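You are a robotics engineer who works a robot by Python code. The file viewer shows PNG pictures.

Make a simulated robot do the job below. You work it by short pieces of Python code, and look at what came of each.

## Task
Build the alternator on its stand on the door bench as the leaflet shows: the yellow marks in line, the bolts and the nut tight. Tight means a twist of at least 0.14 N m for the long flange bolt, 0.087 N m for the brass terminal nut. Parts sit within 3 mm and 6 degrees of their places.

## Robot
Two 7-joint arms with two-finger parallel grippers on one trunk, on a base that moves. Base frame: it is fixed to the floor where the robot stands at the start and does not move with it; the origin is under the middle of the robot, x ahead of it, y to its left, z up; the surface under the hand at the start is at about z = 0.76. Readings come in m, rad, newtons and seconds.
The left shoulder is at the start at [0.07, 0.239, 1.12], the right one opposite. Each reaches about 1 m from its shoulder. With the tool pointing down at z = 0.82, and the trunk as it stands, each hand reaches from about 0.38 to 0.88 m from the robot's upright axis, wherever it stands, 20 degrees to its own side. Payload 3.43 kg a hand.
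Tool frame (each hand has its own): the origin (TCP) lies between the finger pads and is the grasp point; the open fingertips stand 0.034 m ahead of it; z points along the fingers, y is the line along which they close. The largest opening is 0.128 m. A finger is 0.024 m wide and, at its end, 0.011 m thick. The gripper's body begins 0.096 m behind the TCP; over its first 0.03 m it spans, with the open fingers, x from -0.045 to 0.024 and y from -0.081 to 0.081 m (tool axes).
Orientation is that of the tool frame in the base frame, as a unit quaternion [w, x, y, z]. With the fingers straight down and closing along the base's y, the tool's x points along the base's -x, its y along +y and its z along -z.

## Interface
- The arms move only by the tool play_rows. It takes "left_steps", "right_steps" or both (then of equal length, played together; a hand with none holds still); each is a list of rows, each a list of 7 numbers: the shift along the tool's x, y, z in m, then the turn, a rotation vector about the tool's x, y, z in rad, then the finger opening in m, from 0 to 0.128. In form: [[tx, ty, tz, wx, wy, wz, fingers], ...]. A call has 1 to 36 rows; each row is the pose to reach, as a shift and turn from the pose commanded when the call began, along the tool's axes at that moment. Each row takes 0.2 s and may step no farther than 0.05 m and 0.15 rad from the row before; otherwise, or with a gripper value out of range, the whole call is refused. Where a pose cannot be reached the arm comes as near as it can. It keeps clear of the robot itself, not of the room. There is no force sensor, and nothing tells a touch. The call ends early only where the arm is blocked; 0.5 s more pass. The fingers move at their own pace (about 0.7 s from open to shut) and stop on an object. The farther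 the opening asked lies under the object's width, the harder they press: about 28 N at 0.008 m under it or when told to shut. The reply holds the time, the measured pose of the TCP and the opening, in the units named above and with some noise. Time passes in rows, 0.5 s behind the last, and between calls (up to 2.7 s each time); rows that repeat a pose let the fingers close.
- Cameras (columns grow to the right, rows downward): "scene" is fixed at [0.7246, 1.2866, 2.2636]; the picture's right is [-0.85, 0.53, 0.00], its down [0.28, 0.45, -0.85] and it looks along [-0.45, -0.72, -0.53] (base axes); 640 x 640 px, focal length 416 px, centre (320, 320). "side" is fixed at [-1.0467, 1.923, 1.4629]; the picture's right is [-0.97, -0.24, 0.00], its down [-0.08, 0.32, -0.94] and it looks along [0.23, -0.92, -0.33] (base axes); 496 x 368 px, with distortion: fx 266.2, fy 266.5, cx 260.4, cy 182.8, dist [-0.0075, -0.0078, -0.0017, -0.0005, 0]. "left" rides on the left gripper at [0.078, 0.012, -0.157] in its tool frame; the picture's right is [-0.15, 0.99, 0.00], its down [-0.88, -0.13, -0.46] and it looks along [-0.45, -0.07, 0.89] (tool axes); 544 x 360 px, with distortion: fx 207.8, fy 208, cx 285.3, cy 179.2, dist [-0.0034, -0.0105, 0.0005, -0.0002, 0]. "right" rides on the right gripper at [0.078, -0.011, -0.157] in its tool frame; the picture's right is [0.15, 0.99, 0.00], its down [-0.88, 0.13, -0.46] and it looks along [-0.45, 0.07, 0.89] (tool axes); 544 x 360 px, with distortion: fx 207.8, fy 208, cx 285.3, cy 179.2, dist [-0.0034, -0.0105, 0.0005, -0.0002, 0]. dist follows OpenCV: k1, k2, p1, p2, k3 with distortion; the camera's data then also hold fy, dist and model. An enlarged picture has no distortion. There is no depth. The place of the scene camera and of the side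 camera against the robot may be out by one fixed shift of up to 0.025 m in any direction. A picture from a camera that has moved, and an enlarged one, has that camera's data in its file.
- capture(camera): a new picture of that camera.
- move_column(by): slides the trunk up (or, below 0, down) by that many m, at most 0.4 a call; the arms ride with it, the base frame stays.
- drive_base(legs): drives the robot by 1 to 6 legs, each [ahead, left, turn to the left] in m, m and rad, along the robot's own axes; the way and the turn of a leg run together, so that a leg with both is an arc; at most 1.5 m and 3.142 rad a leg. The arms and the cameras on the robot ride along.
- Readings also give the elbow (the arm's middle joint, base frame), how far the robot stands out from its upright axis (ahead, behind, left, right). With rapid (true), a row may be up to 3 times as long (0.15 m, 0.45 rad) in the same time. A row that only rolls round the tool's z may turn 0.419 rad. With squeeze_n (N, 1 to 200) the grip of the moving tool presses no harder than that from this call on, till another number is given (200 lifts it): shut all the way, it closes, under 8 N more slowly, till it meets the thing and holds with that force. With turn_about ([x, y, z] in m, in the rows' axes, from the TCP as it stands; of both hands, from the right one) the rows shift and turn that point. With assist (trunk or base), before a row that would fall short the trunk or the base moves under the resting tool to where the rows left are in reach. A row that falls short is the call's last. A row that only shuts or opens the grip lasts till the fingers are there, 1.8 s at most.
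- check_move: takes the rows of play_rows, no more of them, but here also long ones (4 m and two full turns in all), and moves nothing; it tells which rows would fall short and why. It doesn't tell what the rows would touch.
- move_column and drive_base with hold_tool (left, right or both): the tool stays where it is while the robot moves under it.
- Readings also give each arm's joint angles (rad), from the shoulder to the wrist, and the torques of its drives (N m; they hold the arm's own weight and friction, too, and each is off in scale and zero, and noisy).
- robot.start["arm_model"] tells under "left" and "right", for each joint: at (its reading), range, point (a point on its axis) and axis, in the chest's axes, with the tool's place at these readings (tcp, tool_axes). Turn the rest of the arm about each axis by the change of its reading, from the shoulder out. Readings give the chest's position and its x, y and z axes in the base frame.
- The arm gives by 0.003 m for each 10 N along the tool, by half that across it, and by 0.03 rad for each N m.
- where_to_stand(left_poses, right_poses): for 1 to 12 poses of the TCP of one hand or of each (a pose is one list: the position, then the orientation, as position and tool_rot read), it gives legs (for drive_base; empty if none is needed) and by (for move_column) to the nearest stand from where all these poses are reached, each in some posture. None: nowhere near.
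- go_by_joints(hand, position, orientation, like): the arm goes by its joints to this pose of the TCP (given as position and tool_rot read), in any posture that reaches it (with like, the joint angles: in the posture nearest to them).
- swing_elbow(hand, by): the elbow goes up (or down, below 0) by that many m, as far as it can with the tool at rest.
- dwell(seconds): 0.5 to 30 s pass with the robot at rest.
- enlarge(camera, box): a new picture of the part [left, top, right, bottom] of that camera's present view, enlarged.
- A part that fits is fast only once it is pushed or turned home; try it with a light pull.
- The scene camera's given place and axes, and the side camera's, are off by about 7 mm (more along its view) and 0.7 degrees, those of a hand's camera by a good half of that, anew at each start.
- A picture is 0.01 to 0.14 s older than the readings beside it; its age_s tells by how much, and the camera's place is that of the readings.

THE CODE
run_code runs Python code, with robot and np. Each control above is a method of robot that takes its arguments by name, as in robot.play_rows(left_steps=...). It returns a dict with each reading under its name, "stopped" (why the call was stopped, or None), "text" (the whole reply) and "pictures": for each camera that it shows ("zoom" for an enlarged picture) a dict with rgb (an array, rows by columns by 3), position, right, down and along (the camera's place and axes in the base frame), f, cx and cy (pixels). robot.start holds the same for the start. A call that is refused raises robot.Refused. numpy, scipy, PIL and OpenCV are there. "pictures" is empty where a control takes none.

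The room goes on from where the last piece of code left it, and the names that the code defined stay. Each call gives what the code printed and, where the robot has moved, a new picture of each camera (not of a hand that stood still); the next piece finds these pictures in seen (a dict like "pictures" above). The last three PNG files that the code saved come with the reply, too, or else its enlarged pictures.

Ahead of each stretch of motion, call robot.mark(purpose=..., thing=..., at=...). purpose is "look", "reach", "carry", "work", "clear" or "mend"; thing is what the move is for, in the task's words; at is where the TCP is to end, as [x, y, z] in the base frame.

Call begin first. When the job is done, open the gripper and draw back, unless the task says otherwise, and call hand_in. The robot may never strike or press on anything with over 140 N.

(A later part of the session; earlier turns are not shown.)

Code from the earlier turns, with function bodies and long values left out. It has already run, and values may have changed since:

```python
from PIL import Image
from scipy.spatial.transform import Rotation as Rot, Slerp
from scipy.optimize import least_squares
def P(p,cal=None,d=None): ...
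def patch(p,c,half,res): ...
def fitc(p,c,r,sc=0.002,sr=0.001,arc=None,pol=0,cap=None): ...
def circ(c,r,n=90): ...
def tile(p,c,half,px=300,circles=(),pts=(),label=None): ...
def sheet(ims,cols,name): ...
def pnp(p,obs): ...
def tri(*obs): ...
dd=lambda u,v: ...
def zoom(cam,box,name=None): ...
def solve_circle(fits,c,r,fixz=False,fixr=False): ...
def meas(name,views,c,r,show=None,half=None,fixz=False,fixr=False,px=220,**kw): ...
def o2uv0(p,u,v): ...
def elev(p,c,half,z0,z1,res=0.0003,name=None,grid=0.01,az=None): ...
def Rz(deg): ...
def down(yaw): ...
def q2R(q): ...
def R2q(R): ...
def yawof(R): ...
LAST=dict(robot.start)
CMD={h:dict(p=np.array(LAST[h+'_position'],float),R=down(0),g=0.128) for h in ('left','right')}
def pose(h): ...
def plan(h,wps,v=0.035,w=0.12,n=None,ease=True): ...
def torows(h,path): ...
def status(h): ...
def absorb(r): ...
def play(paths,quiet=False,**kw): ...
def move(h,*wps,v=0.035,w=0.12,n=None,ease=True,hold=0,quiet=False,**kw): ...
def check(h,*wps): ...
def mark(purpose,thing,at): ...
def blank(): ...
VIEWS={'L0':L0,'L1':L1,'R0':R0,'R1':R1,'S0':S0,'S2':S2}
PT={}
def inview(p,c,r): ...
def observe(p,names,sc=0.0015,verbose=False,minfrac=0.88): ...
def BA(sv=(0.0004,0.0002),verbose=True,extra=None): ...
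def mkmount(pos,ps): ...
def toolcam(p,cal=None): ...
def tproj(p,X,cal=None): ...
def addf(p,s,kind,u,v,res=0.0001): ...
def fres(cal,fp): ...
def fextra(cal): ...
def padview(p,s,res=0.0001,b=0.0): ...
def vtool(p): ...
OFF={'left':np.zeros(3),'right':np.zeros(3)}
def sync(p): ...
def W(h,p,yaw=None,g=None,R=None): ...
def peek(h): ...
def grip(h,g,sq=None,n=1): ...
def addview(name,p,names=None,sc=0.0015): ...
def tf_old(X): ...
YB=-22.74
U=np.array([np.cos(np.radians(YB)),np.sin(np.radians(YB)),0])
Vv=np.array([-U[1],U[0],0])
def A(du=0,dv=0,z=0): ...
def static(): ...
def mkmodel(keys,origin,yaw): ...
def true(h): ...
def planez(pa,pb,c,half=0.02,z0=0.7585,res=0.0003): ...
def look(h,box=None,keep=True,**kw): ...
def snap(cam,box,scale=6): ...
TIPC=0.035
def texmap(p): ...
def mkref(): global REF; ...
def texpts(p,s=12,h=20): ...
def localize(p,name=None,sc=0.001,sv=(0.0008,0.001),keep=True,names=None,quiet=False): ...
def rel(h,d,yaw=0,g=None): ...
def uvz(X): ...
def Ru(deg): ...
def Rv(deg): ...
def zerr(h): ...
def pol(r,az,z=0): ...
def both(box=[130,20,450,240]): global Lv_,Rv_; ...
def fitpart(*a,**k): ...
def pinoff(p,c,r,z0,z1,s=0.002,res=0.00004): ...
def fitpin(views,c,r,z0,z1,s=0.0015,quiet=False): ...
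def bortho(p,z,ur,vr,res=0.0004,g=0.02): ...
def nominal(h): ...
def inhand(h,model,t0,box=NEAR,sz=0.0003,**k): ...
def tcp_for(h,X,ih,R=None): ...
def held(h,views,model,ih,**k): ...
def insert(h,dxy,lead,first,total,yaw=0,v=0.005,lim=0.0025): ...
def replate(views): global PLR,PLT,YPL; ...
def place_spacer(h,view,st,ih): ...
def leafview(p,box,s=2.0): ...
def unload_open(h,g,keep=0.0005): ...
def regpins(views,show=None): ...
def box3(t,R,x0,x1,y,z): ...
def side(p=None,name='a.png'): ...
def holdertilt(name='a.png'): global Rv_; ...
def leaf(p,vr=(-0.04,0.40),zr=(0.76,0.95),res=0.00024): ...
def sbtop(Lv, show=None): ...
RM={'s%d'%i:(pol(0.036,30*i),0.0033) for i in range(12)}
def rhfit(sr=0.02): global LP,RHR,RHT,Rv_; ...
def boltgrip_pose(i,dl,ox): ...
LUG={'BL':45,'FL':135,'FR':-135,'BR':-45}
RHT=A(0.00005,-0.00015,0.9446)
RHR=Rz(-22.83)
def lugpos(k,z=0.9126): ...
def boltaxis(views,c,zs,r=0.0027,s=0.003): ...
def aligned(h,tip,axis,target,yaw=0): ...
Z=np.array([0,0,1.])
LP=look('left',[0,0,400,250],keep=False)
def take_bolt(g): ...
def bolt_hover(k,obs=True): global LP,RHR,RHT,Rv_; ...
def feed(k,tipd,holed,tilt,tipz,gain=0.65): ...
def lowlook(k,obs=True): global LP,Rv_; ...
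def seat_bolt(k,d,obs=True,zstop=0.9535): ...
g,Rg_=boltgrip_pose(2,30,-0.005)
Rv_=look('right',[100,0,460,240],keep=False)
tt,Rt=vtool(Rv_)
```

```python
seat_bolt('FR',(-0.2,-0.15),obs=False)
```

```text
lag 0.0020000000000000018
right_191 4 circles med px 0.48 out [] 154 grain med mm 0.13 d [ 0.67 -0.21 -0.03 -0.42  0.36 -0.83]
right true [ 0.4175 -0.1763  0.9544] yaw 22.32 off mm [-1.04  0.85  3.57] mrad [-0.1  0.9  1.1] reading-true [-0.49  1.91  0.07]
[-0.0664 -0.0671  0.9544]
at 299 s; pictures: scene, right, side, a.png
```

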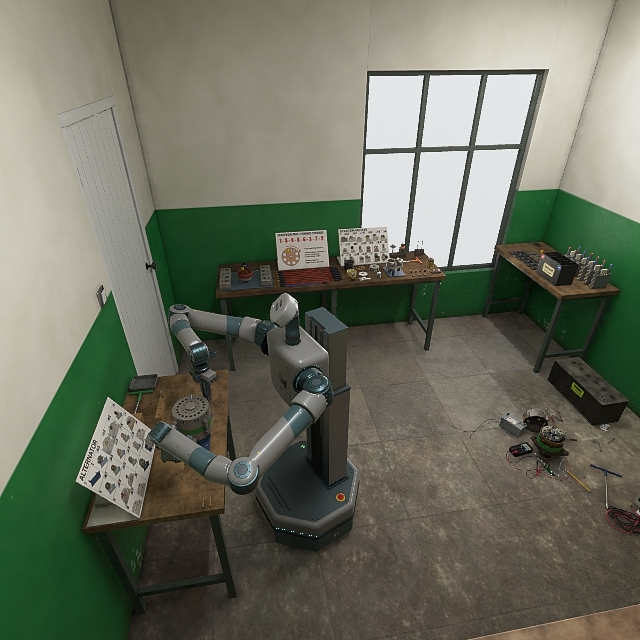

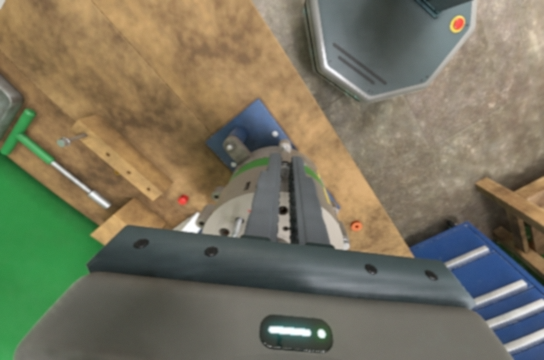

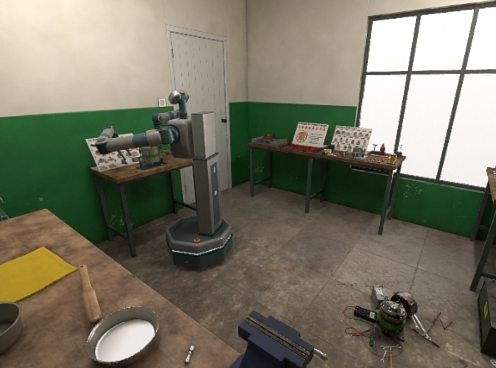

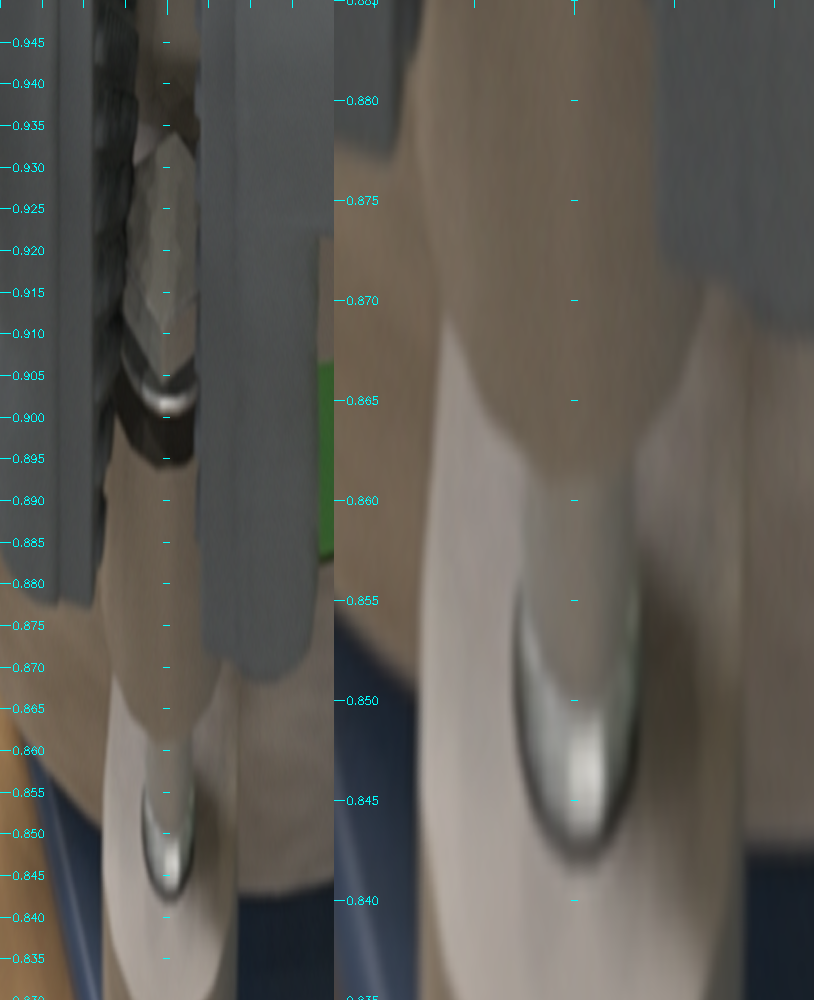

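```python
mark('clear','long flange bolt',true('right')+0.05*Z)
unload_open('right',0.022)
g,Rg_=boltgrip_pose(3,-30,0.005)
mark('reach','long flange bolt',g)
move('right',rel('right',[-0.002,-0.001,0.04]),W('right',A(0.02,-0.15,1.005),YB+20,0.024),W('right',g+[0,0,0.065]-0.012*U+0.008*Vv,YB-25,0.024),W('right',g+[0,0,0.025],YB-30,0.024),W('right',g+[0,0,0.0015],YB-30,0.024),v=0.035)
Rv_=look('right',[100,0,460,240],keep=False); RW1=Rv_
print('to go mm',np.round((g-true('right'))*1e3,2))
if np.linalg.norm(g-true('right'))<0.003 and take_bolt(g):
    nominal('right')
    Rp=down(YB-45); tg=lugpos('BR',1.031)-Rp[:,0]*0.005
    mark('carry','long flange bolt',tg)
    move('right',rel('right',[0,0,0.02]),rel('right',[0,0,0.06]),W('right',A(0.15,-0.2,1.01),YB-35),W('right',A(0.09,-0.10,1.055),YB-43),W('right',tg+0.018*Z-0.002*Rp[:,0],YB-45),W('right',tg,YB-45),v=0.03)
    try: bolt_hover('BR')
    except Exception as e: print(e)
    ax=boltaxis([Rv_,LP],lugpos('BR'),[(0.945,0.955),(0.955,0.966),(0.966,0.978)])
```

```text
right p [ 0.5797 -0.4449  0.8716] yaw -52.5 err mm [-1.7  2.2  1.1] mrad [0.  0.  4.8] g 0.0232 
   q [ 1.64  1.13 -1.69  1.75 -1.56  1.5  -1.6 ] tau [17.77, -0.27, 8.05, -1.11, -0.22, -0.01, 0.13] elbow [0.2821, -0.6112, 1.1309]
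right_192 1 circles med px 0.16 out [] 92 grain med mm 0.14 d [-0.02 -0.89  0.26  0.57 -0.86  0.17]
right true [ 0.5807 -0.4448  0.8716] yaw -52.56 off mm [-0.7   2.23  1.08] mrad [0.1 1.2 3.1] reading-true [-0.97 -0.06  0.02]
to go mm [ 0.1  -1.33 -1.18]
right opening 0.0089 t 306.2
right p [ 0.5369 -0.2266  1.0308] yaw -67.7 err mm [-3.6  1.5  1.2] mrad [ 0.5 -2.8  1.3] g 0.0089 
   q [ 1.9   0.79 -1.6   1.96 -1.28  1.68 -0.78] tau [20.36, -0.83, 7.9, -3.63, -0.16, -0.07, 0.1] elbow [0.3759, -0.5237, 1.2251]
left_193 3 circles med px 0.18 out [] 128 grain med mm 0.26 d [-1.59 -0.65  0.19 -0.22 -0.74  0.81]
left true [0.6235 0.0278 0.9   ] yaw -22.65 off mm [-0.72  1.25  1.84] mrad [-1.   1.3  1.2] reading-true [-0.79  0.29  1.36]
right_194 2 circles med px 0.09 out [] 129 grain med mm 0.16 d [-0.65 -0.5  -0.08  1.39 -0.19  0.64]
right true [ 0.5387 -0.2269  1.031 ] yaw -67.62 off mm [-1.8   1.14  1.41] mrad [ 2.  -2.6  2.1] reading-true [-1.84  0.32 -0.21]
[ 0.065  -0.0669  1.031 ]
part t [ 0.5046 -0.1404  0.9445] rel axis (u,v) mm [ 0.07 -0.36] yaw -22.90 tilt(z axis xy) mrad [-1.7 -0.4] sd [0.02 0.02 0.03 0.75 0.65 0.58]
     {'l': (9, 0.3), 'r': (12, 0.5)}
  z 0.950 d(u,v) mm [ 0.31 -0.42] [(0.16, 'r2.82', 15.7), (-0.18, 'r2.48', 29.0)]
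  z 0.960 d(u,v) mm [ 0.2  -0.46] [(0.26, 'r2.84', 16.4), (-0.06, 'r2.48', 41.4)]
  z 0.972 d(u,v) mm [ 0.06 -0.48] [(0.36, 'r2.86', 11.6), (0.08, 'r2.46', 57.6)]
at 310 s; pictures: scene, right, side, a.png
```

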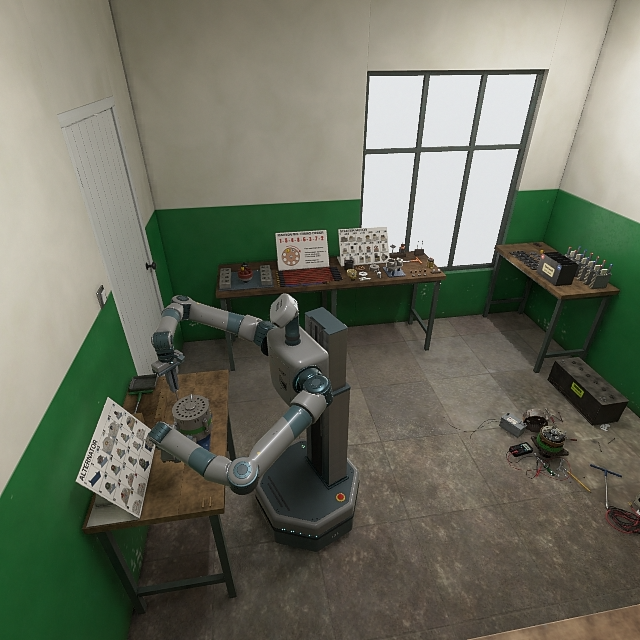

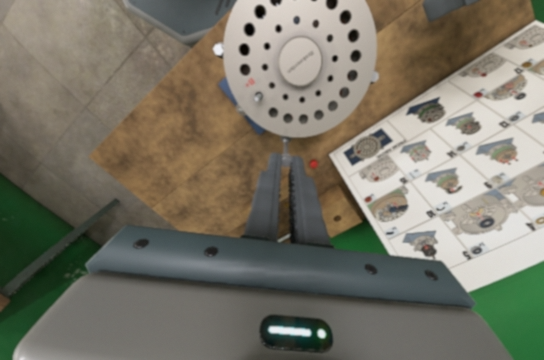

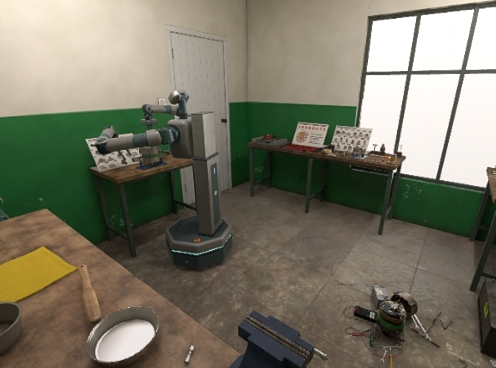

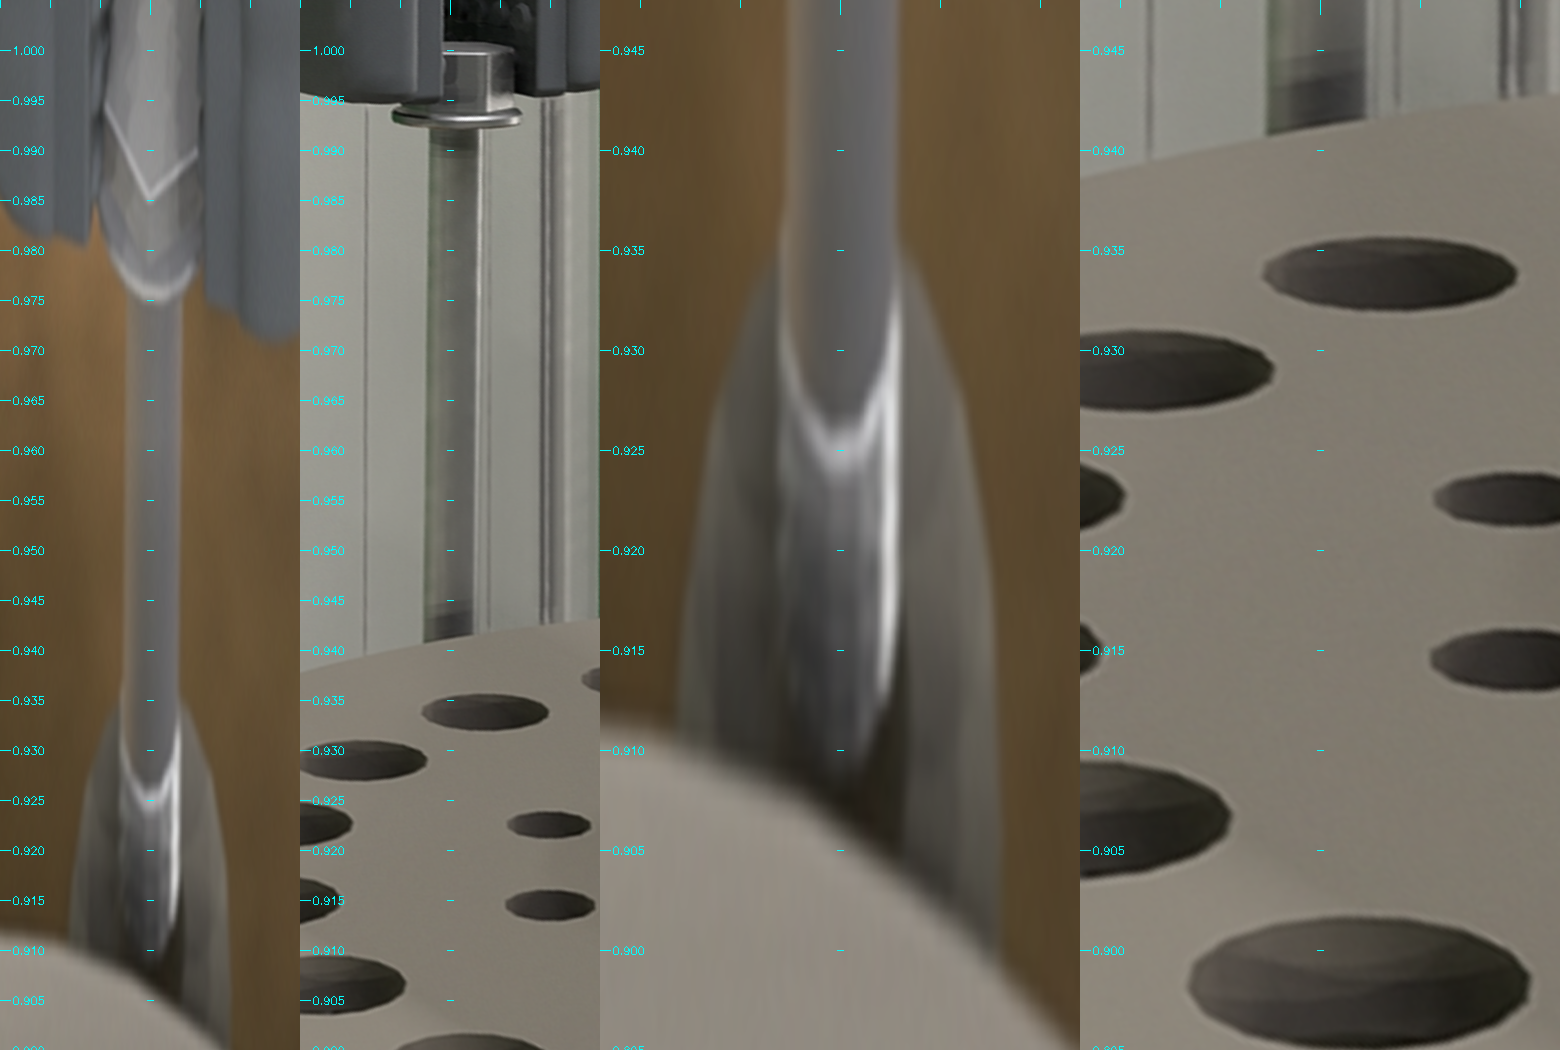

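```python
tt,Rt=vtool(Rv_); tipw=lugpos('BR',0.9195)+(-0.09*U+0.2*Vv)*1e-3; IHB=Rt.T@(tipw-tt); print(IHB)
feed('BR',(-0.09,0.2),(0.05,0),(-9.2,-4.2),0.9195,gain=0.8)
lowlook('BR',obs=False)
tt,Rt=vtool(Rv_); print('predicted tip',np.round(uvz(tt+Rt@IHB)*1e3,2),'front hole',np.round(uvz(PT['A_lugBR']['c'])*1e3,2))
t,R=fitpart(RM,[Rv_],RHT,RHR,sc=0.001,sig_r=(0.001,0.001,0.005),sig_t=(0.001,0.001,0.0002))
```

```text
[0.0045 0.0006 0.1115]
lag -0.00010142190106399163
lag -0.0005014219010641696
right_195 1 circles med px 0.20 out [] 72 grain med mm 0.21 d [-1.31 -0.57 -0.16  1.46 -0.15 -0.19]
right true [ 0.5408 -0.2257  0.9687] yaw -67.59 off mm [-0.65  2.56  0.65] mrad [-2.1  0.1  2.6] reading-true [-0.33 -0.74  0.26]
[ 0.0665 -0.065   0.9687]
predicted tip [ 62.77 -62.03 857.23] front hole [ 62.65 -63.2  852.5 ]
part t [ 0.5047 -0.1399  0.9443] rel axis (u,v) mm [-0.    0.12] yaw -22.82 tilt(z axis xy) mrad [-1.7 -0.1] sd [0.02 0.02 0.09 0.98 0.98 0.52]
     {'r': (11, 0.8)}
at 312 s; pictures: scene, right, side, a.png
```

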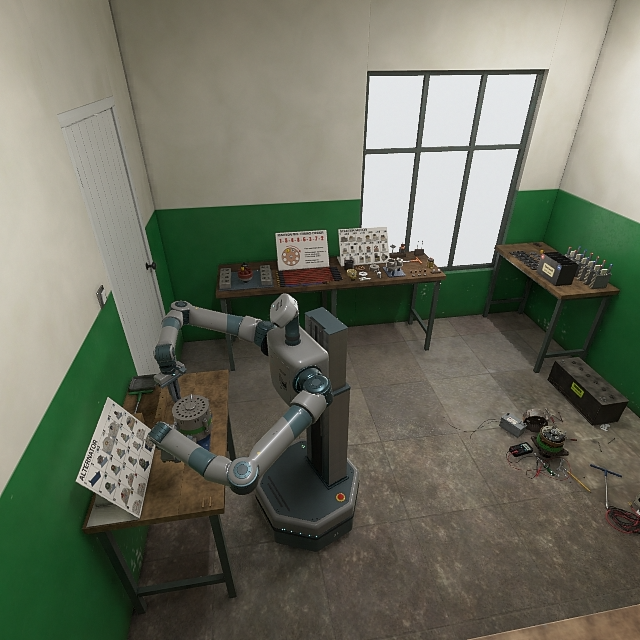

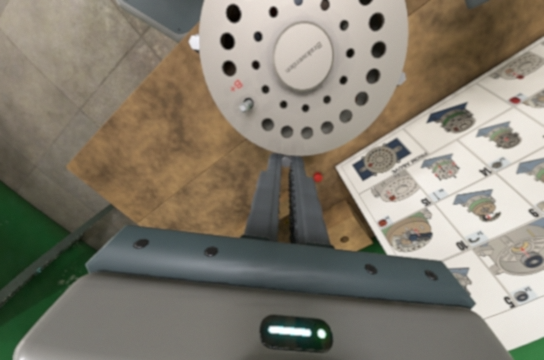

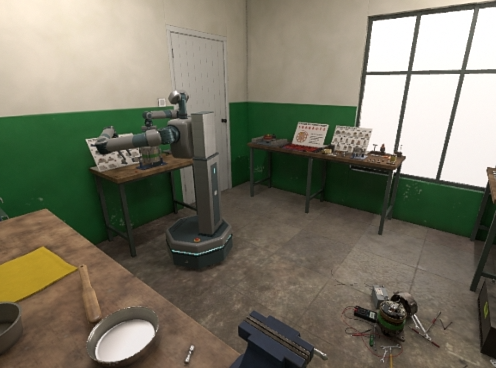

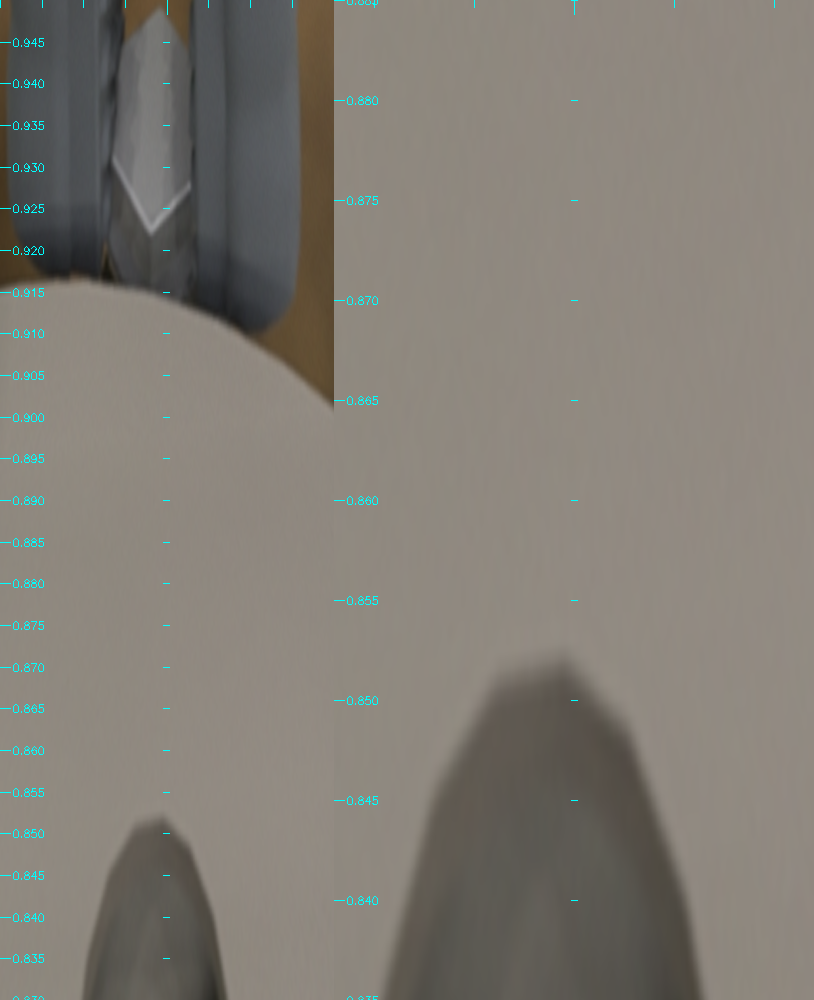

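```python
seat_bolt('BR',(-0.1,-0.65),obs=False)
t,R=fitpart(RM,[Rv_],RHT,RHR,sc=0.001,sig_r=(0.001,0.001,0.005),sig_t=(0.001,0.001,0.0002))
Image.fromarray(np.hstack([bortho(Rv_,0.9238,(0.045,0.08),(-0.08,-0.045),res=0.00005,g=0.005)])).save('a.png')
```

```text
lag 0.0020000000000000018
right_196 1 circles med px 0.28 out [] 70 grain med mm 0.17 d [-0.1  -0.66  1.28  1.95 -0.07 -0.86]
right true [ 0.5401 -0.2269  0.9546] yaw -67.61 off mm [-1.    1.84  2.73] mrad [0.9 2.6 2.2] reading-true [-1.04 -0.06 -0.08]
[ 0.0663 -0.0664  0.9546]
part t [ 0.5049 -0.1404  0.9447] rel axis (u,v) mm [ 0.4  -0.25] yaw -22.83 tilt(z axis xy) mrad [-1.7 -0.3] sd [0.02 0.02 0.08 0.98 0.97 0.49]
     {'r': (10, 0.4)}
at 314 s; pictures: scene, right, side, a.png
```

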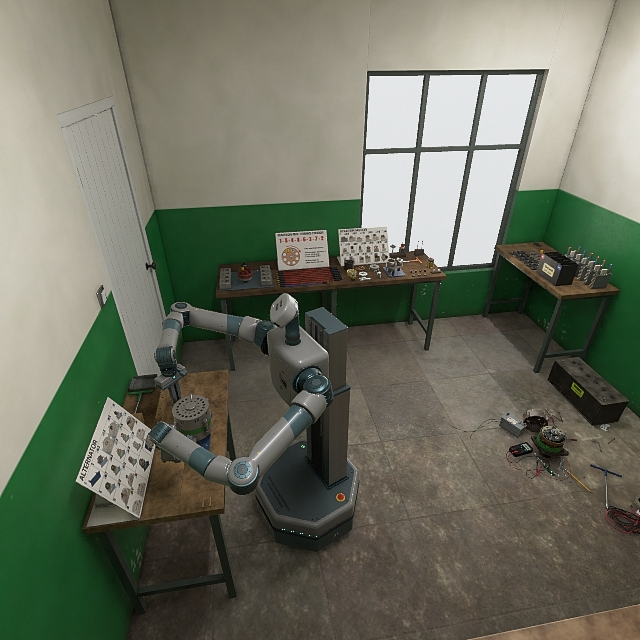

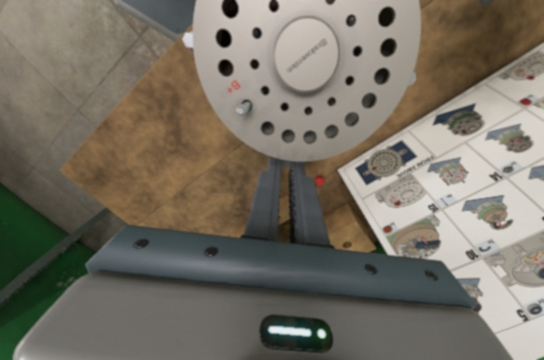

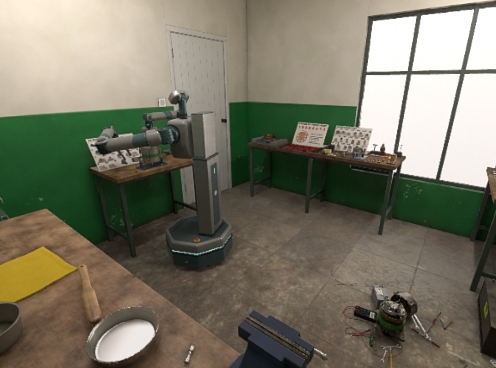

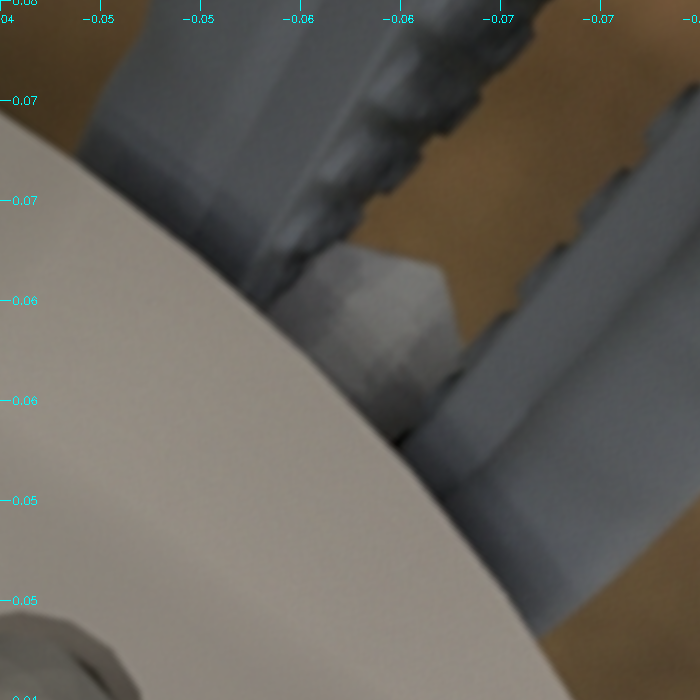

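```python
ims=[]
for n in ['R0','R7','RW1','Rw_','RH_L']:
    p=globals()[n]; print(n,np.round(uvz(P(p)[2]),3))
ims=[bortho(globals()[n],0.7665,(0.24,0.41),(-0.40,-0.12),res=0.0003,g=0.02) for n in ['R0','R7','RW1','RH_L']]
sheet(ims,2,'a.png')
print([k for k in VIEWS][-12:])
```

```text
R0 [ 0.003 -0.279  1.201]
R7 [ 0.225 -0.134  1.149]
RW1 [ 0.111 -0.22   1.029]
Rw_ [ 0.124 -0.18   1.03 ]
RH_L [-0.08   0.008  1.124]
['S3', 'left_13', 'left_16', 'left_20', 'left_36', 'right_37', 'right_38', 'right_50', 'right_61', 'right_70', 'left_71', 'right_95']
at 314 s; pictures: a.png
```

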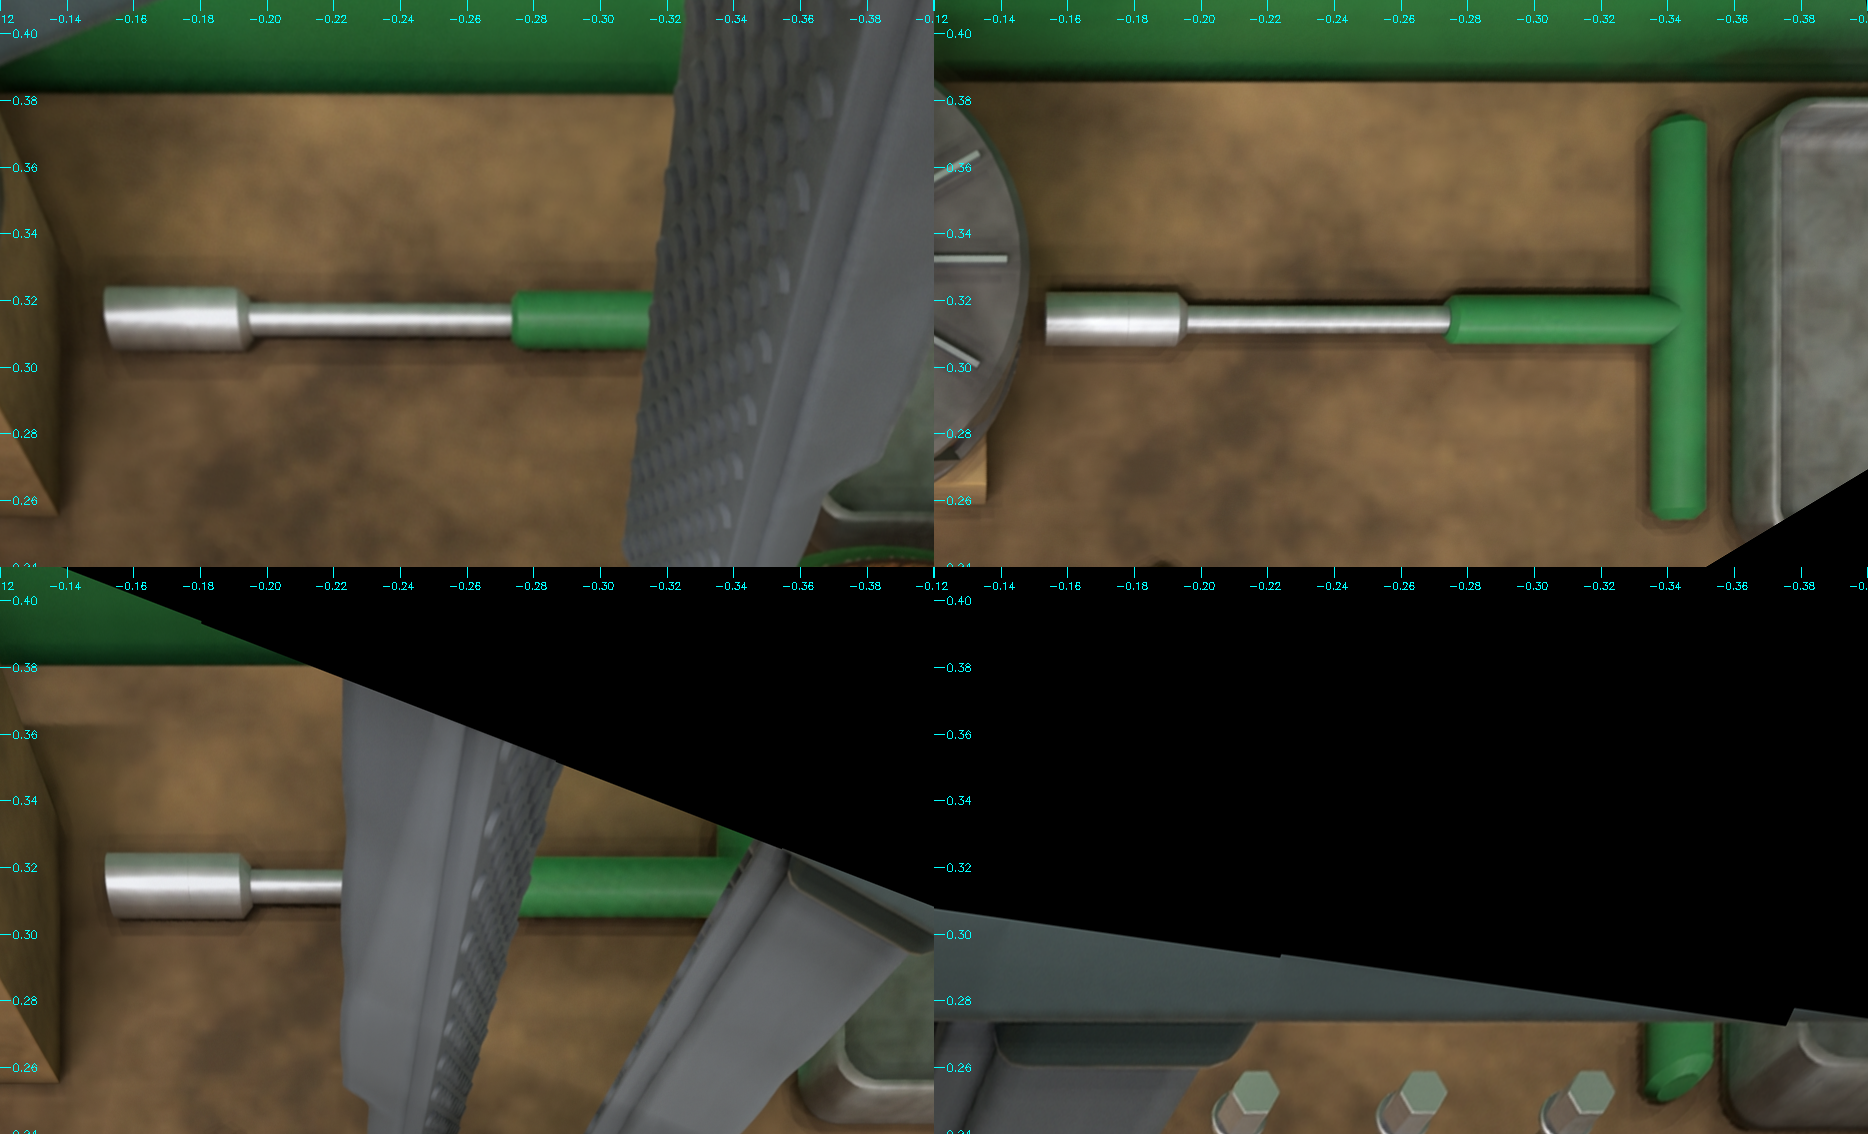

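```python
import json
am=robot.start['arm_model']; print(json.dumps(am['right'])[:1500])
print({k:LAST[k] for k in LAST if 'chest' in k or 'stand' in k or 'trunk' in k or 'column' in k})
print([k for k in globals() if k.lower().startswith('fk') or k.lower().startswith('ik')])
```

```text
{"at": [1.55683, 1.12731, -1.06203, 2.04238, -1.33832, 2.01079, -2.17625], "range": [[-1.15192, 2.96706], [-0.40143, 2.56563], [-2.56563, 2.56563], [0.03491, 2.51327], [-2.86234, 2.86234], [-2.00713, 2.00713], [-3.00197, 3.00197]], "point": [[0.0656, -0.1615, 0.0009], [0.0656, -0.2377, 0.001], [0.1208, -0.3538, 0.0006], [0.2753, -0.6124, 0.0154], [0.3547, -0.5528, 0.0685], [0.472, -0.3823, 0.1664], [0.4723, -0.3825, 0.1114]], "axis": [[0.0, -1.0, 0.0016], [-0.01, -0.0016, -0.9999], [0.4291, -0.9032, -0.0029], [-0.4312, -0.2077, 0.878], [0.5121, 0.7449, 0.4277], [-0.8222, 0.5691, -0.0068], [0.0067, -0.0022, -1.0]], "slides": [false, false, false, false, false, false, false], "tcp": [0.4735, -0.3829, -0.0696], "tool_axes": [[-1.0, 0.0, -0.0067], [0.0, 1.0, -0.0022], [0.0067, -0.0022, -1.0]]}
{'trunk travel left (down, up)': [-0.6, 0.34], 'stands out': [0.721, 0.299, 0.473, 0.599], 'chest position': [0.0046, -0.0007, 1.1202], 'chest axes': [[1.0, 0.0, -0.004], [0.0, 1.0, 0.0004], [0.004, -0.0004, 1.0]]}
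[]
at 314 s; pictures: none, as the robot has not moved
```

```python
def fk(h,q,pts=False):
    m=am[h]; R=np.eye(3); t=np.zeros(3); Pp=[];Ax=[]
    for i in range(7):
        a=R@np.array(m['axis'][i]); a/=np.linalg.norm(a); p=R@np.array(m['point'][i])+t; Pp.append(p); Ax.append(a)
        Ri=Rot.from_rotvec(a*(q[i]-m['at'][i])).as_matrix(); R=Ri@R; t=Ri@(t-p)+p
    Rc=np.array(LAST['chest axes']).T; pc=np.array(LAST['chest position'])
    tcp=pc+Rc@(R@np.array(m['tcp'])+t); Rt=Rc@R@np.array(m['tool_axes']).T
    if pts: return tcp,Rt,np.array(Pp)@Rc.T+pc,np.array(Ax)@Rc.T
    return tcp,Rt
for h in ('left','right'):
    q=np.array(LAST[h+'_joint angles']); p,R=fk(h,q); print(p,LAST[h+'_position'],np.round(Rot.from_matrix(R@CMD[h]['R'].T).as_rotvec(),3)); print(am[h]['range'])
def ikstep(h,q,p,R):
    rg=np.array(am[h]['range']); q=np.array(q,float); q0=q.copy()
    def f(x):
        a,b=fk(h,x); over=np.maximum(0,x-(rg[:,1]-0.15))+np.maximum(0,(rg[:,0]+0.15)-x)
        return np.r_[(a-p)*100,Rot.from_matrix(b@R.T).as_rotvec()*30,(x-q0)*0.1,over*0.3]
    s=least_squares(f,np.clip(q,rg[:,0]+1e-4,rg[:,1]-1e-4),bounds=(rg[:,0],rg[:,1])); return s.x,np.linalg.norm(s.fun[:6])/100
def trace(h,wps,q=None,start=None,every=4):
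    q=np.array(LAST[h+'_joint angles']) if q is None else q
    sv=dict(CMD[h])
    if start: CMD[h]=dict(p=start[0],R=start[1],g=0.02)
    pa=plan(h,wps); CMD[h]=sv
    for i,(p,R,g_) in enumerate(pa):
        q,e=ikstep(h,q,p,R)
        if i%every==every-1 or i==len(pa)-1 or e>0.002: print(i,np.round(q,2),'err %.4f'%e,'elbow',np.round(uvz(fk(h,q,True)[2][3]),2),'wrist',np.round(uvz(fk(h,q,True)[2][5]),2))
    return q
TH=5
RPK=Rv(-TH)@down(YB-90); print('pick axes (u,v,z)',np.round([[RPK[:,i]@U,RPK[:,i]@Vv,RPK[2,i]] for i in range(3)],2))
WA=A(0.3143,-0.2915,0.7657); PPK=WA-RPK[:,2]*(TIPC-0.0042)
q1=trace('right',[(CMD['right']['p']+0.05*Z,None,None),(PPK+0.1*Z,RPK,None),(PPK,RPK,None)])
def horiz(az):
    z=np.cos(np.radians(az))*U+np.sin(np.radians(az))*Vv; x=-Z; return np.c_[x,np.cross(z,x),z]
for az,pos in ((90,A(0.02,-0.16,1.11)),(60,A(0.1,-0.16,1.11))):
    print(az); trace('right',[(PPK+0.12*Z-0.03*U,RPK,None),(pos,horiz(az),None)],q=q1,start=(PPK,RPK))
```

```text
[0.6193 0.0291 0.9036] [0.6225, 0.0282, 0.9014] [-0.001 -0.001 -0.   ]
[[-1.15192, 2.96706], [-0.40143, 2.56563], [-2.56563, 2.56563], [0.03491, 2.51327], [-2.86234, 2.86234], [-2.00713, 2.00713], [-3.00197, 3.00197]]
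[ 0.5358 -0.2259  0.9573] [0.5391, -0.227, 0.9545] [-0.003 -0.001  0.002]
[[-1.15192, 2.96706], [-0.40143, 2.56563], [-2.56563, 2.56563], [0.03491, 2.51327], [-2.86234, 2.86234], [-2.00713, 2.00713], [-3.00197, 3.00197]]
pick axes (u,v,z) [[-0.    1.   -0.  ]
 [ 1.    0.    0.09]
 [ 0.09 -0.   -1.  ]]
3 [ 1.86  0.82 -1.63  1.96 -1.34  1.63 -0.67] err 0.0000 elbow [ 0.03 -0.41  1.21] wrist [ 0.07 -0.07  1.24]
7 [ 1.82  0.97 -1.69  1.74 -1.45  1.61 -0.77] err 0.0000 elbow [ 0.01 -0.47  1.18] wrist [ 0.17 -0.17  1.21]
11 [ 1.72  1.   -1.72  1.33 -1.52  1.51 -1.01] err 0.0000 elbow [ 0.01 -0.48  1.16] wrist [ 0.28 -0.28  1.16]
15 [ 1.59  0.99 -1.75  1.27 -1.57  1.34 -0.89] err 0.0000 elbow [ 0.01 -0.47  1.12] wrist [ 0.29 -0.29  1.07]
18 [ 1.53  0.98 -1.76  1.25 -1.58  1.28 -0.89] err 0.0000 elbow [ 0.01 -0.47  1.1 ] wrist [ 0.29 -0.29  1.03]
90
3 [ 1.56  1.   -1.76  1.28 -1.57  1.31 -0.88] err 0.0000 elbow [ 0.01 -0.47  1.11] wrist [ 0.29 -0.29  1.05]
7 [ 1.65  1.03 -1.74  1.36 -1.56  1.41 -0.85] err 0.0000 elbow [ 0.   -0.49  1.14] wrist [ 0.27 -0.29  1.11]
11 [ 1.74  1.12 -1.72  1.55 -1.63  1.43 -0.85] err 0.0000 elbow [-0.02 -0.52  1.15] wrist [ 0.23 -0.29  1.16]
15 [ 1.76  1.32 -1.7   1.91 -1.91  1.18 -1.02] err 0.0000 elbow [-0.08 -0.58  1.14] wrist [ 0.13 -0.32  1.15]
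19 [ 1.74  1.5  -1.71  2.1  -2.1   0.86 -1.27] err 0.0000 elbow [-0.14 -0.63  1.13] wrist [ 0.07 -0.36  1.13]
23 [ 1.71  1.63 -1.73  2.14 -2.12  0.49 -1.62] err 0.0000 elbow [-0.19 -0.65  1.12] wrist [ 0.04 -0.4   1.11]
27 [ 1.67  1.69 -1.74  2.11 -1.53  0.2  -2.5 ] err 0.0000 elbow [-0.21 -0.66  1.11] wrist [ 0.04 -0.44  1.09]
30 [ 2.75  1.9  -2.57  2.09 -1.29  0.5  -3.  ] err 0.0062 elbow [-0.22 -0.65  1.  ] wrist [ 0.04 -0.45  1.09]
31 [ 2.84  1.97 -2.57  2.12 -1.33  0.6  -3.  ] err 0.0177 elbow [-0.22 -0.64  0.97] wrist [ 0.03 -0.45  1.09]
32 [ 2.97  2.08 -2.57  2.14 -1.39  0.76 -3.  ] err 0.0276 elbow [-0.22 -0.61  0.93] wrist [ 0.02 -0.45  1.1 ]
33 [ 2.97  2.07 -2.57  2.17 -1.39  0.74 -3.  ] err 0.0386 elbow [-0.22 -0.62  0.93] wrist [ 0.02 -0.45  1.1 ]
34 [ 2.97  2.06 -2.57  2.19 -1.4   0.73 -3.  ] err 0.0496 elbow [-0.22 -0.62  0.93] wrist [ 0.01 -0.44  1.11]
35 [ 2.97  2.05 -2.57  2.22 -1.41  0.72 -3.  ] err 0.0600 elbow [-0.22 -0.62  0.94] wrist [ 0.01 -0.43  1.11]
36 [ 2.97  2.04 -2.57  2.24 -1.42  0.71 -3.  ] err 0.0698 elbow [-0.22 -0.62  0.94] wrist [-0.   -0.43  1.12]
37 [ 2.97  2.03 -2.57  2.27 -1.42  0.7  -3.  ] err 0.0787 elbow [-0.21 -0.62  0.94] wrist [-0.01 -0.42  1.12]
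38 [ 2.97  2.03 -2.57  2.29 -1.43  0.68 -3.  ] err 0.0869 elbow [-0.21 -0.62  0.95] wrist [-0.01 -0.42  1.12]
39 [ 2.97  2.02 -2.57  2.31 -1.44  0.67 -3.  ] err 0.0942 elbow [-0.21 -0.62  0.95] wrist [-0.02 -0.41  1.13]
40 [ 2.97  2.01 -2.57  2.33 -1.44  0.66 -3.  ] err 0.1008 elbow [-0.21 -0.62  0.95] wrist [-0.02 -0.41  1.13]
41 [ 2.97  2.   -2.57  2.35 -1.45  0.65 -3.  ] err 0.1066 elbow [-0.21 -0.63  0.96] wrist [-0.03 -0.4   1.13]
42 [ 2.97  1.99 -2.57  2.37 -1.45  0.64 -3.  ] err 0.1115 elbow [-0.21 -0.63  0.96] wrist [-0.03 -0.4   1.14]
43 [ 2.97  1.98 -2.57  2.39 -1.46  0.63 -3.  ] err 0.1157 elbow [-0.21 -0.63  0.96] wrist [-0.04 -0.39  1.14]
44 [ 2.97  1.97 -2.57  2.41 -1.47  0.62 -3.  ] err 0.1192 elbow [-0.21 -0.63  0.97] wrist [-0.04 -0.39  1.14]
45 [ 2.97  1.96 -2.57  2.43 -1.47  0.61 -3.  ] err 0.1219 elbow [-0.21 -0.63  0.97] wrist [-0.05 -0.38  1.15]
47 [ 0.31  1.76 -0.52  2.06 -2.78 -0.75 -1.91] err 0.0000 elbow [-0.19 -0.65  1.19] wrist [ 0.06 -0.44  1.1 ]
51 [ 0.21  1.8  -0.44  2.12 -2.71 -0.75 -2.02] err 0.0000 elbow [-0.19 -0.64  1.21] wrist [ 0.05 -0.42  1.11]
55 [ 0.22  1.79 -0.44  2.17 -2.71 -0.71 -2.04] err 0.0000 elbow [-0.19 -0.64  1.21] wrist [ 0.03 -0.41  1.11]
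59 [ 0.23  1.79 -0.44  2.21 -2.7  -0.68 -2.05] err 0.0000 elbow [-0.19 -0.64  1.21] wrist [ 0.02 -0.4   1.11]
63 [ 0.23  1.79 -0.45  2.22 -2.7  -0.66 -2.06] err 0.0000 elbow [-0.19 -0.64  1.21] wrist [ 0.02 -0.4   1.11]
60
3 [ 1.57  1.   -1.76  1.29 -1.57  1.32 -0.88] err 0.0000 elbow [ 0.01 -0.48  1.11] wrist [ 0.29 -0.29  1.06]
7 [ 1.68  1.04 -1.74  1.38 -1.56  1.44 -0.84] err 0.0000 elbow [-0.   -0.49  1.14] wrist [ 0.27 -0.29  1.12]
11 [ 1.76  1.14 -1.73  1.65 -1.73  1.42 -0.86] err 0.0000 elbow [-0.03 -0.53  1.16] wrist [ 0.21 -0.28  1.16]
15 [ 1.79  1.3  -1.74  2.   -2.07  1.26 -0.99] err 0.0000 elbow [-0.07 -0.58  1.15] wrist [ 0.11 -0.29  1.16]
19 [ 1.78  1.45 -1.75  2.19 -2.36  1.04 -1.17] err 0.0000 elbow [-0.12 -0.61  1.13] wrist [ 0.05 -0.32  1.14]
23 [ 1.76  1.57 -1.76  2.27 -2.57  0.76 -1.36] err 0.0000 elbow [-0.17 -0.64  1.12] wrist [ 0.02 -0.36  1.12]
27 [ 1.74  1.65 -1.78  2.28 -2.71  0.48 -1.51] err 0.0000 elbow [-0.2  -0.66  1.11] wrist [ 0.01 -0.38  1.11]
31 [ 1.86  1.69 -1.9   2.26 -2.73  0.25 -1.71] err 0.0000 elbow [-0.21 -0.66  1.11] wrist [ 0.  -0.4  1.1]
35 [ 1.79  1.7  -1.83  2.25 -2.71  0.09 -1.87] err 0.0000 elbow [-0.22 -0.66  1.11] wrist [ 0.01 -0.41  1.1 ]
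39 [ 1.72  1.69 -1.76  2.26 -2.71  0.   -1.95] err 0.0000 elbow [-0.21 -0.66  1.11] wrist [ 0.   -0.4   1.11]
43 [ 1.77  1.67 -1.8   2.29 -2.71 -0.   -2.01] err 0.0000 elbow [-0.21 -0.66  1.11] wrist [-0.   -0.39  1.11]
47 [ 1.97  1.66 -1.98  2.33 -2.72  0.03 -2.03] err 0.0000 elbow [-0.2  -0.66  1.11] wrist [-0.01 -0.38  1.11]
51 [ 2.16  1.66 -2.16  2.36 -2.72  0.07 -2.03] err 0.0000 elbow [-0.2  -0.65  1.1 ] wrist [-0.02 -0.37  1.11]
54 [ 2.23  1.66 -2.22  2.36 -2.72  0.08 -2.03] err 0.0000 elbow [-0.19 -0.65  1.1 ] wrist [-0.02 -0.36  1.11]
at 314 s; pictures: none, as the robot has not moved
```

```python
CH0=list(LAST['chest position'])
LAST['chest position']=[CH0[0],CH0[1],CH0[2]+0.2]
up=0.2*Z
for az,pos in ((90,A(0.02,-0.15,1.11)),(60,A(0.04,-0.14,1.11)),(30,A(0.06,-0.13,1.11)),(0,A(0.07,-0.125,1.11))):
    print(az); trace('right',[(pos,horiz(az),None)],q=q1,start=(PPK+up,RPK),every=5)
print('left')
ql=trace('left',[(A(0.04,0.05,1.22),down(YB),None),(A(0.04,-0.14,1.21),down(YB),None),(A(0.04,-0.14,1.175),down(YB),None)],start=(CMD['left']['p']+up,CMD['left']['R']),every=5)
for k in LUG:
    q,e=ikstep('left',ql,lugpos(k,1.125),down(YB)); print(k,np.round(q,2),e)
LAST['chest position']=CH0
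```

```text
90
4 [ 1.55  1.13 -1.78  1.63 -1.84  1.12 -0.82] err 0.0000 elbow [-0.02 -0.52  1.31] wrist [ 0.21 -0.28  1.23]
9 [ 1.47  1.34 -1.8   2.08 -2.45  0.87 -0.77] err 0.0000 elbow [-0.09 -0.59  1.3 ] wrist [ 0.07 -0.3   1.21]
14 [-0.09  1.31 -0.25  2.24 -2.83  0.58 -1.22] err 0.0000 elbow [-0.18 -0.63  1.2 ] wrist [-0.01 -0.34  1.16]
19 [-0.43  1.23  0.03  2.2  -2.72  0.02 -1.89] err 0.0000 elbow [-0.23 -0.64  1.18] wrist [-0.03 -0.38  1.12]
24 [-0.17  1.43 -0.39  2.1  -2.76 -0.5  -2.25] err 0.0000 elbow [-0.18 -0.64  1.24] wrist [-0.   -0.39  1.1 ]
29 [ 0.54  1.47 -1.12  2.07 -2.85 -0.67 -2.35] err 0.0000 elbow [-0.15 -0.63  1.27] wrist [ 0.02 -0.39  1.11]
30 [ 0.65  1.48 -1.23  2.07 -2.84 -0.68 -2.37] err 0.0000 elbow [-0.15 -0.63  1.27] wrist [ 0.02 -0.39  1.11]
60
4 [ 1.57  1.11 -1.8   1.66 -1.9   1.18 -0.77] err 0.0000 elbow [-0.02 -0.51  1.31] wrist [ 0.2  -0.27  1.23]
9 [ 1.52  1.25 -1.85  2.14 -2.54  1.12 -0.68] err 0.0000 elbow [-0.06 -0.56  1.3 ] wrist [ 0.06 -0.26  1.21]
14 [-0.02  0.81 -0.04  2.37 -2.86  1.14 -1.77] err 0.0000 elbow [-0.22 -0.54  1.03] wrist [-0.04 -0.28  1.16]
19 [-0.29  0.76  0.12  2.41 -2.69  0.58 -2.41] err 0.0000 elbow [-0.3  -0.56  1.02] wrist [-0.08 -0.32  1.12]
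24 [-0.41  1.02  0.03  2.36 -2.71  0.1  -2.59] err 0.0000 elbow [-0.27 -0.62  1.1 ] wrist [-0.08 -0.34  1.11]
27 [-0.41  1.07  0.    2.35 -2.71  0.03 -2.63] err 0.0000 elbow [-0.27 -0.63  1.12] wrist [-0.08 -0.34  1.11]
30
4 [ 1.59  1.08 -1.83  1.71 -1.97  1.25 -0.7 ] err 0.0000 elbow [-0.01 -0.5   1.32] wrist [ 0.19 -0.24  1.24]
9 [ 1.57  1.12 -1.93  2.19 -2.61  1.41 -0.59] err 0.0000 elbow [-0.02 -0.52  1.31] wrist [ 0.03 -0.2   1.21]
12 [ 1.96  0.87 -2.57  2.37 -2.86  1.48 -0.31] err 0.0163 elbow [ 0.02 -0.44  1.4 ] wrist [-0.04 -0.19  1.19]
13 [ 1.95  0.81 -2.57  2.41 -2.86  1.57 -0.33] err 0.0358 elbow [ 0.03 -0.42  1.41] wrist [-0.05 -0.17  1.19]
14 [ 1.94  0.73 -2.57  2.45 -2.86  1.67 -0.34] err 0.0542 elbow [ 0.04 -0.39  1.42] wrist [-0.07 -0.16  1.2 ]
15 [ 1.93  0.65 -2.57  2.49 -2.86  1.79 -0.34] err 0.0714 elbow [ 0.05 -0.35  1.42] wrist [-0.1  -0.14  1.19]
16 [ 1.89  0.55 -2.57  2.51 -2.86  1.9  -0.34] err 0.0874 elbow [ 0.05 -0.31  1.41] wrist [-0.12 -0.13  1.19]
17 [ 1.85  0.46 -2.57  2.51 -2.86  2.01 -0.34] err 0.1033 elbow [ 0.06 -0.27  1.4 ] wrist [-0.13 -0.11  1.18]
18 [ 1.87  0.41 -2.57  2.51 -2.86  2.01 -0.4 ] err 0.1186 elbow [ 0.06 -0.25  1.41] wrist [-0.14 -0.1   1.18]
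19 [ 1.88  0.38 -2.57  2.51 -2.86  2.01 -0.44] err 0.1317 elbow [ 0.06 -0.24  1.42] wrist [-0.14 -0.09  1.18]
20 [ 1.89  0.35 -2.57  2.51 -2.86  2.01 -0.48] err 0.1420 elbow [ 0.05 -0.22  1.42] wrist [-0.14 -0.09  1.18]
21 [ 1.89  0.32 -2.57  2.51 -2.86  2.01 -0.51] err 0.1493 elbow [ 0.05 -0.21  1.43] wrist [-0.15 -0.08  1.18]
22 [ 1.9   0.31 -2.57  2.51 -2.86  2.01 -0.52] err 0.1537 elbow [ 0.05 -0.21  1.43] wrist [-0.15 -0.08  1.18]
23 [ 1.9   0.3  -2.57  2.51 -2.86  2.01 -0.53] err 0.1558 elbow [ 0.05 -0.21  1.43] wrist [-0.15 -0.08  1.18]
0
4 [ 1.61  1.02 -1.86  1.72 -2.    1.35 -0.63] err 0.0000 elbow [ 0.   -0.48  1.32] wrist [ 0.18 -0.21  1.24]
9 [ 1.64  0.93 -2.02  2.17 -2.51  1.71 -0.47] err 0.0000 elbow [ 0.02 -0.45  1.33] wrist [ 0.03 -0.13  1.2 ]
14 [ 1.83  0.53 -2.57  2.41 -2.74  2.01 -0.23] err 0.0116 elbow [ 0.06 -0.3   1.39] wrist [-0.1  -0.11  1.15]
15 [ 1.83  0.54 -2.57  2.43 -2.83  2.01 -0.35] err 0.0348 elbow [ 0.06 -0.31  1.39] wrist [-0.1  -0.12  1.16]
16 [ 1.85  0.53 -2.57  2.45 -2.86  2.01 -0.43] err 0.0531 elbow [ 0.06 -0.3   1.4 ] wrist [-0.1  -0.12  1.17]
17 [ 1.86  0.51 -2.57  2.46 -2.86  2.01 -0.48] err 0.0672 elbow [ 0.06 -0.29  1.41] wrist [-0.11 -0.11  1.17]
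18 [ 1.88  0.49 -2.57  2.47 -2.86  2.01 -0.51] err 0.0771 elbow [ 0.06 -0.28  1.41] wrist [-0.11 -0.11  1.18]
19 [ 1.89  0.48 -2.57  2.48 -2.86  2.01 -0.53] err 0.0829 elbow [ 0.06 -0.28  1.42] wrist [-0.11 -0.11  1.18]
20 [ 1.89  0.48 -2.57  2.48 -2.86  2.01 -0.54] err 0.0852 elbow [ 0.06 -0.28  1.42] wrist [-0.12 -0.11  1.18]
left
4 [ 1.65  0.16 -1.35  1.52 -1.43  1.7  -2.15] err 0.0000 elbow [-0.17  0.38  1.36] wrist [0.04 0.13 1.44]
9 [ 1.75 -0.28 -1.42  1.24 -1.44  1.73 -1.99] err 0.0000 elbow [-0.13  0.2   1.4 ] wrist [ 0.04 -0.09  1.45]
14 [ 1.76 -0.38 -1.54  1.16 -1.39  1.6  -1.99] err 0.0000 elbow [-0.13  0.15  1.39] wrist [ 0.04 -0.14  1.41]
BL [ 1.68  0.03 -1.61  1.43 -1.46  1.55 -2.14] 2.4976954609297367e-06
FL [ 1.69  0.17 -1.59  1.91 -1.46  1.53 -1.8 ] 5.080540444400497e-06
FR [ 1.7  -0.12 -1.59  1.75 -1.45  1.51 -1.68] 4.572394306251973e-06
BR [ 1.68 -0.23 -1.61  1.26 -1.45  1.55 -2.05] 1.1075480381767234e-06
at 314 s; pictures: none, as the robot has not moved
```

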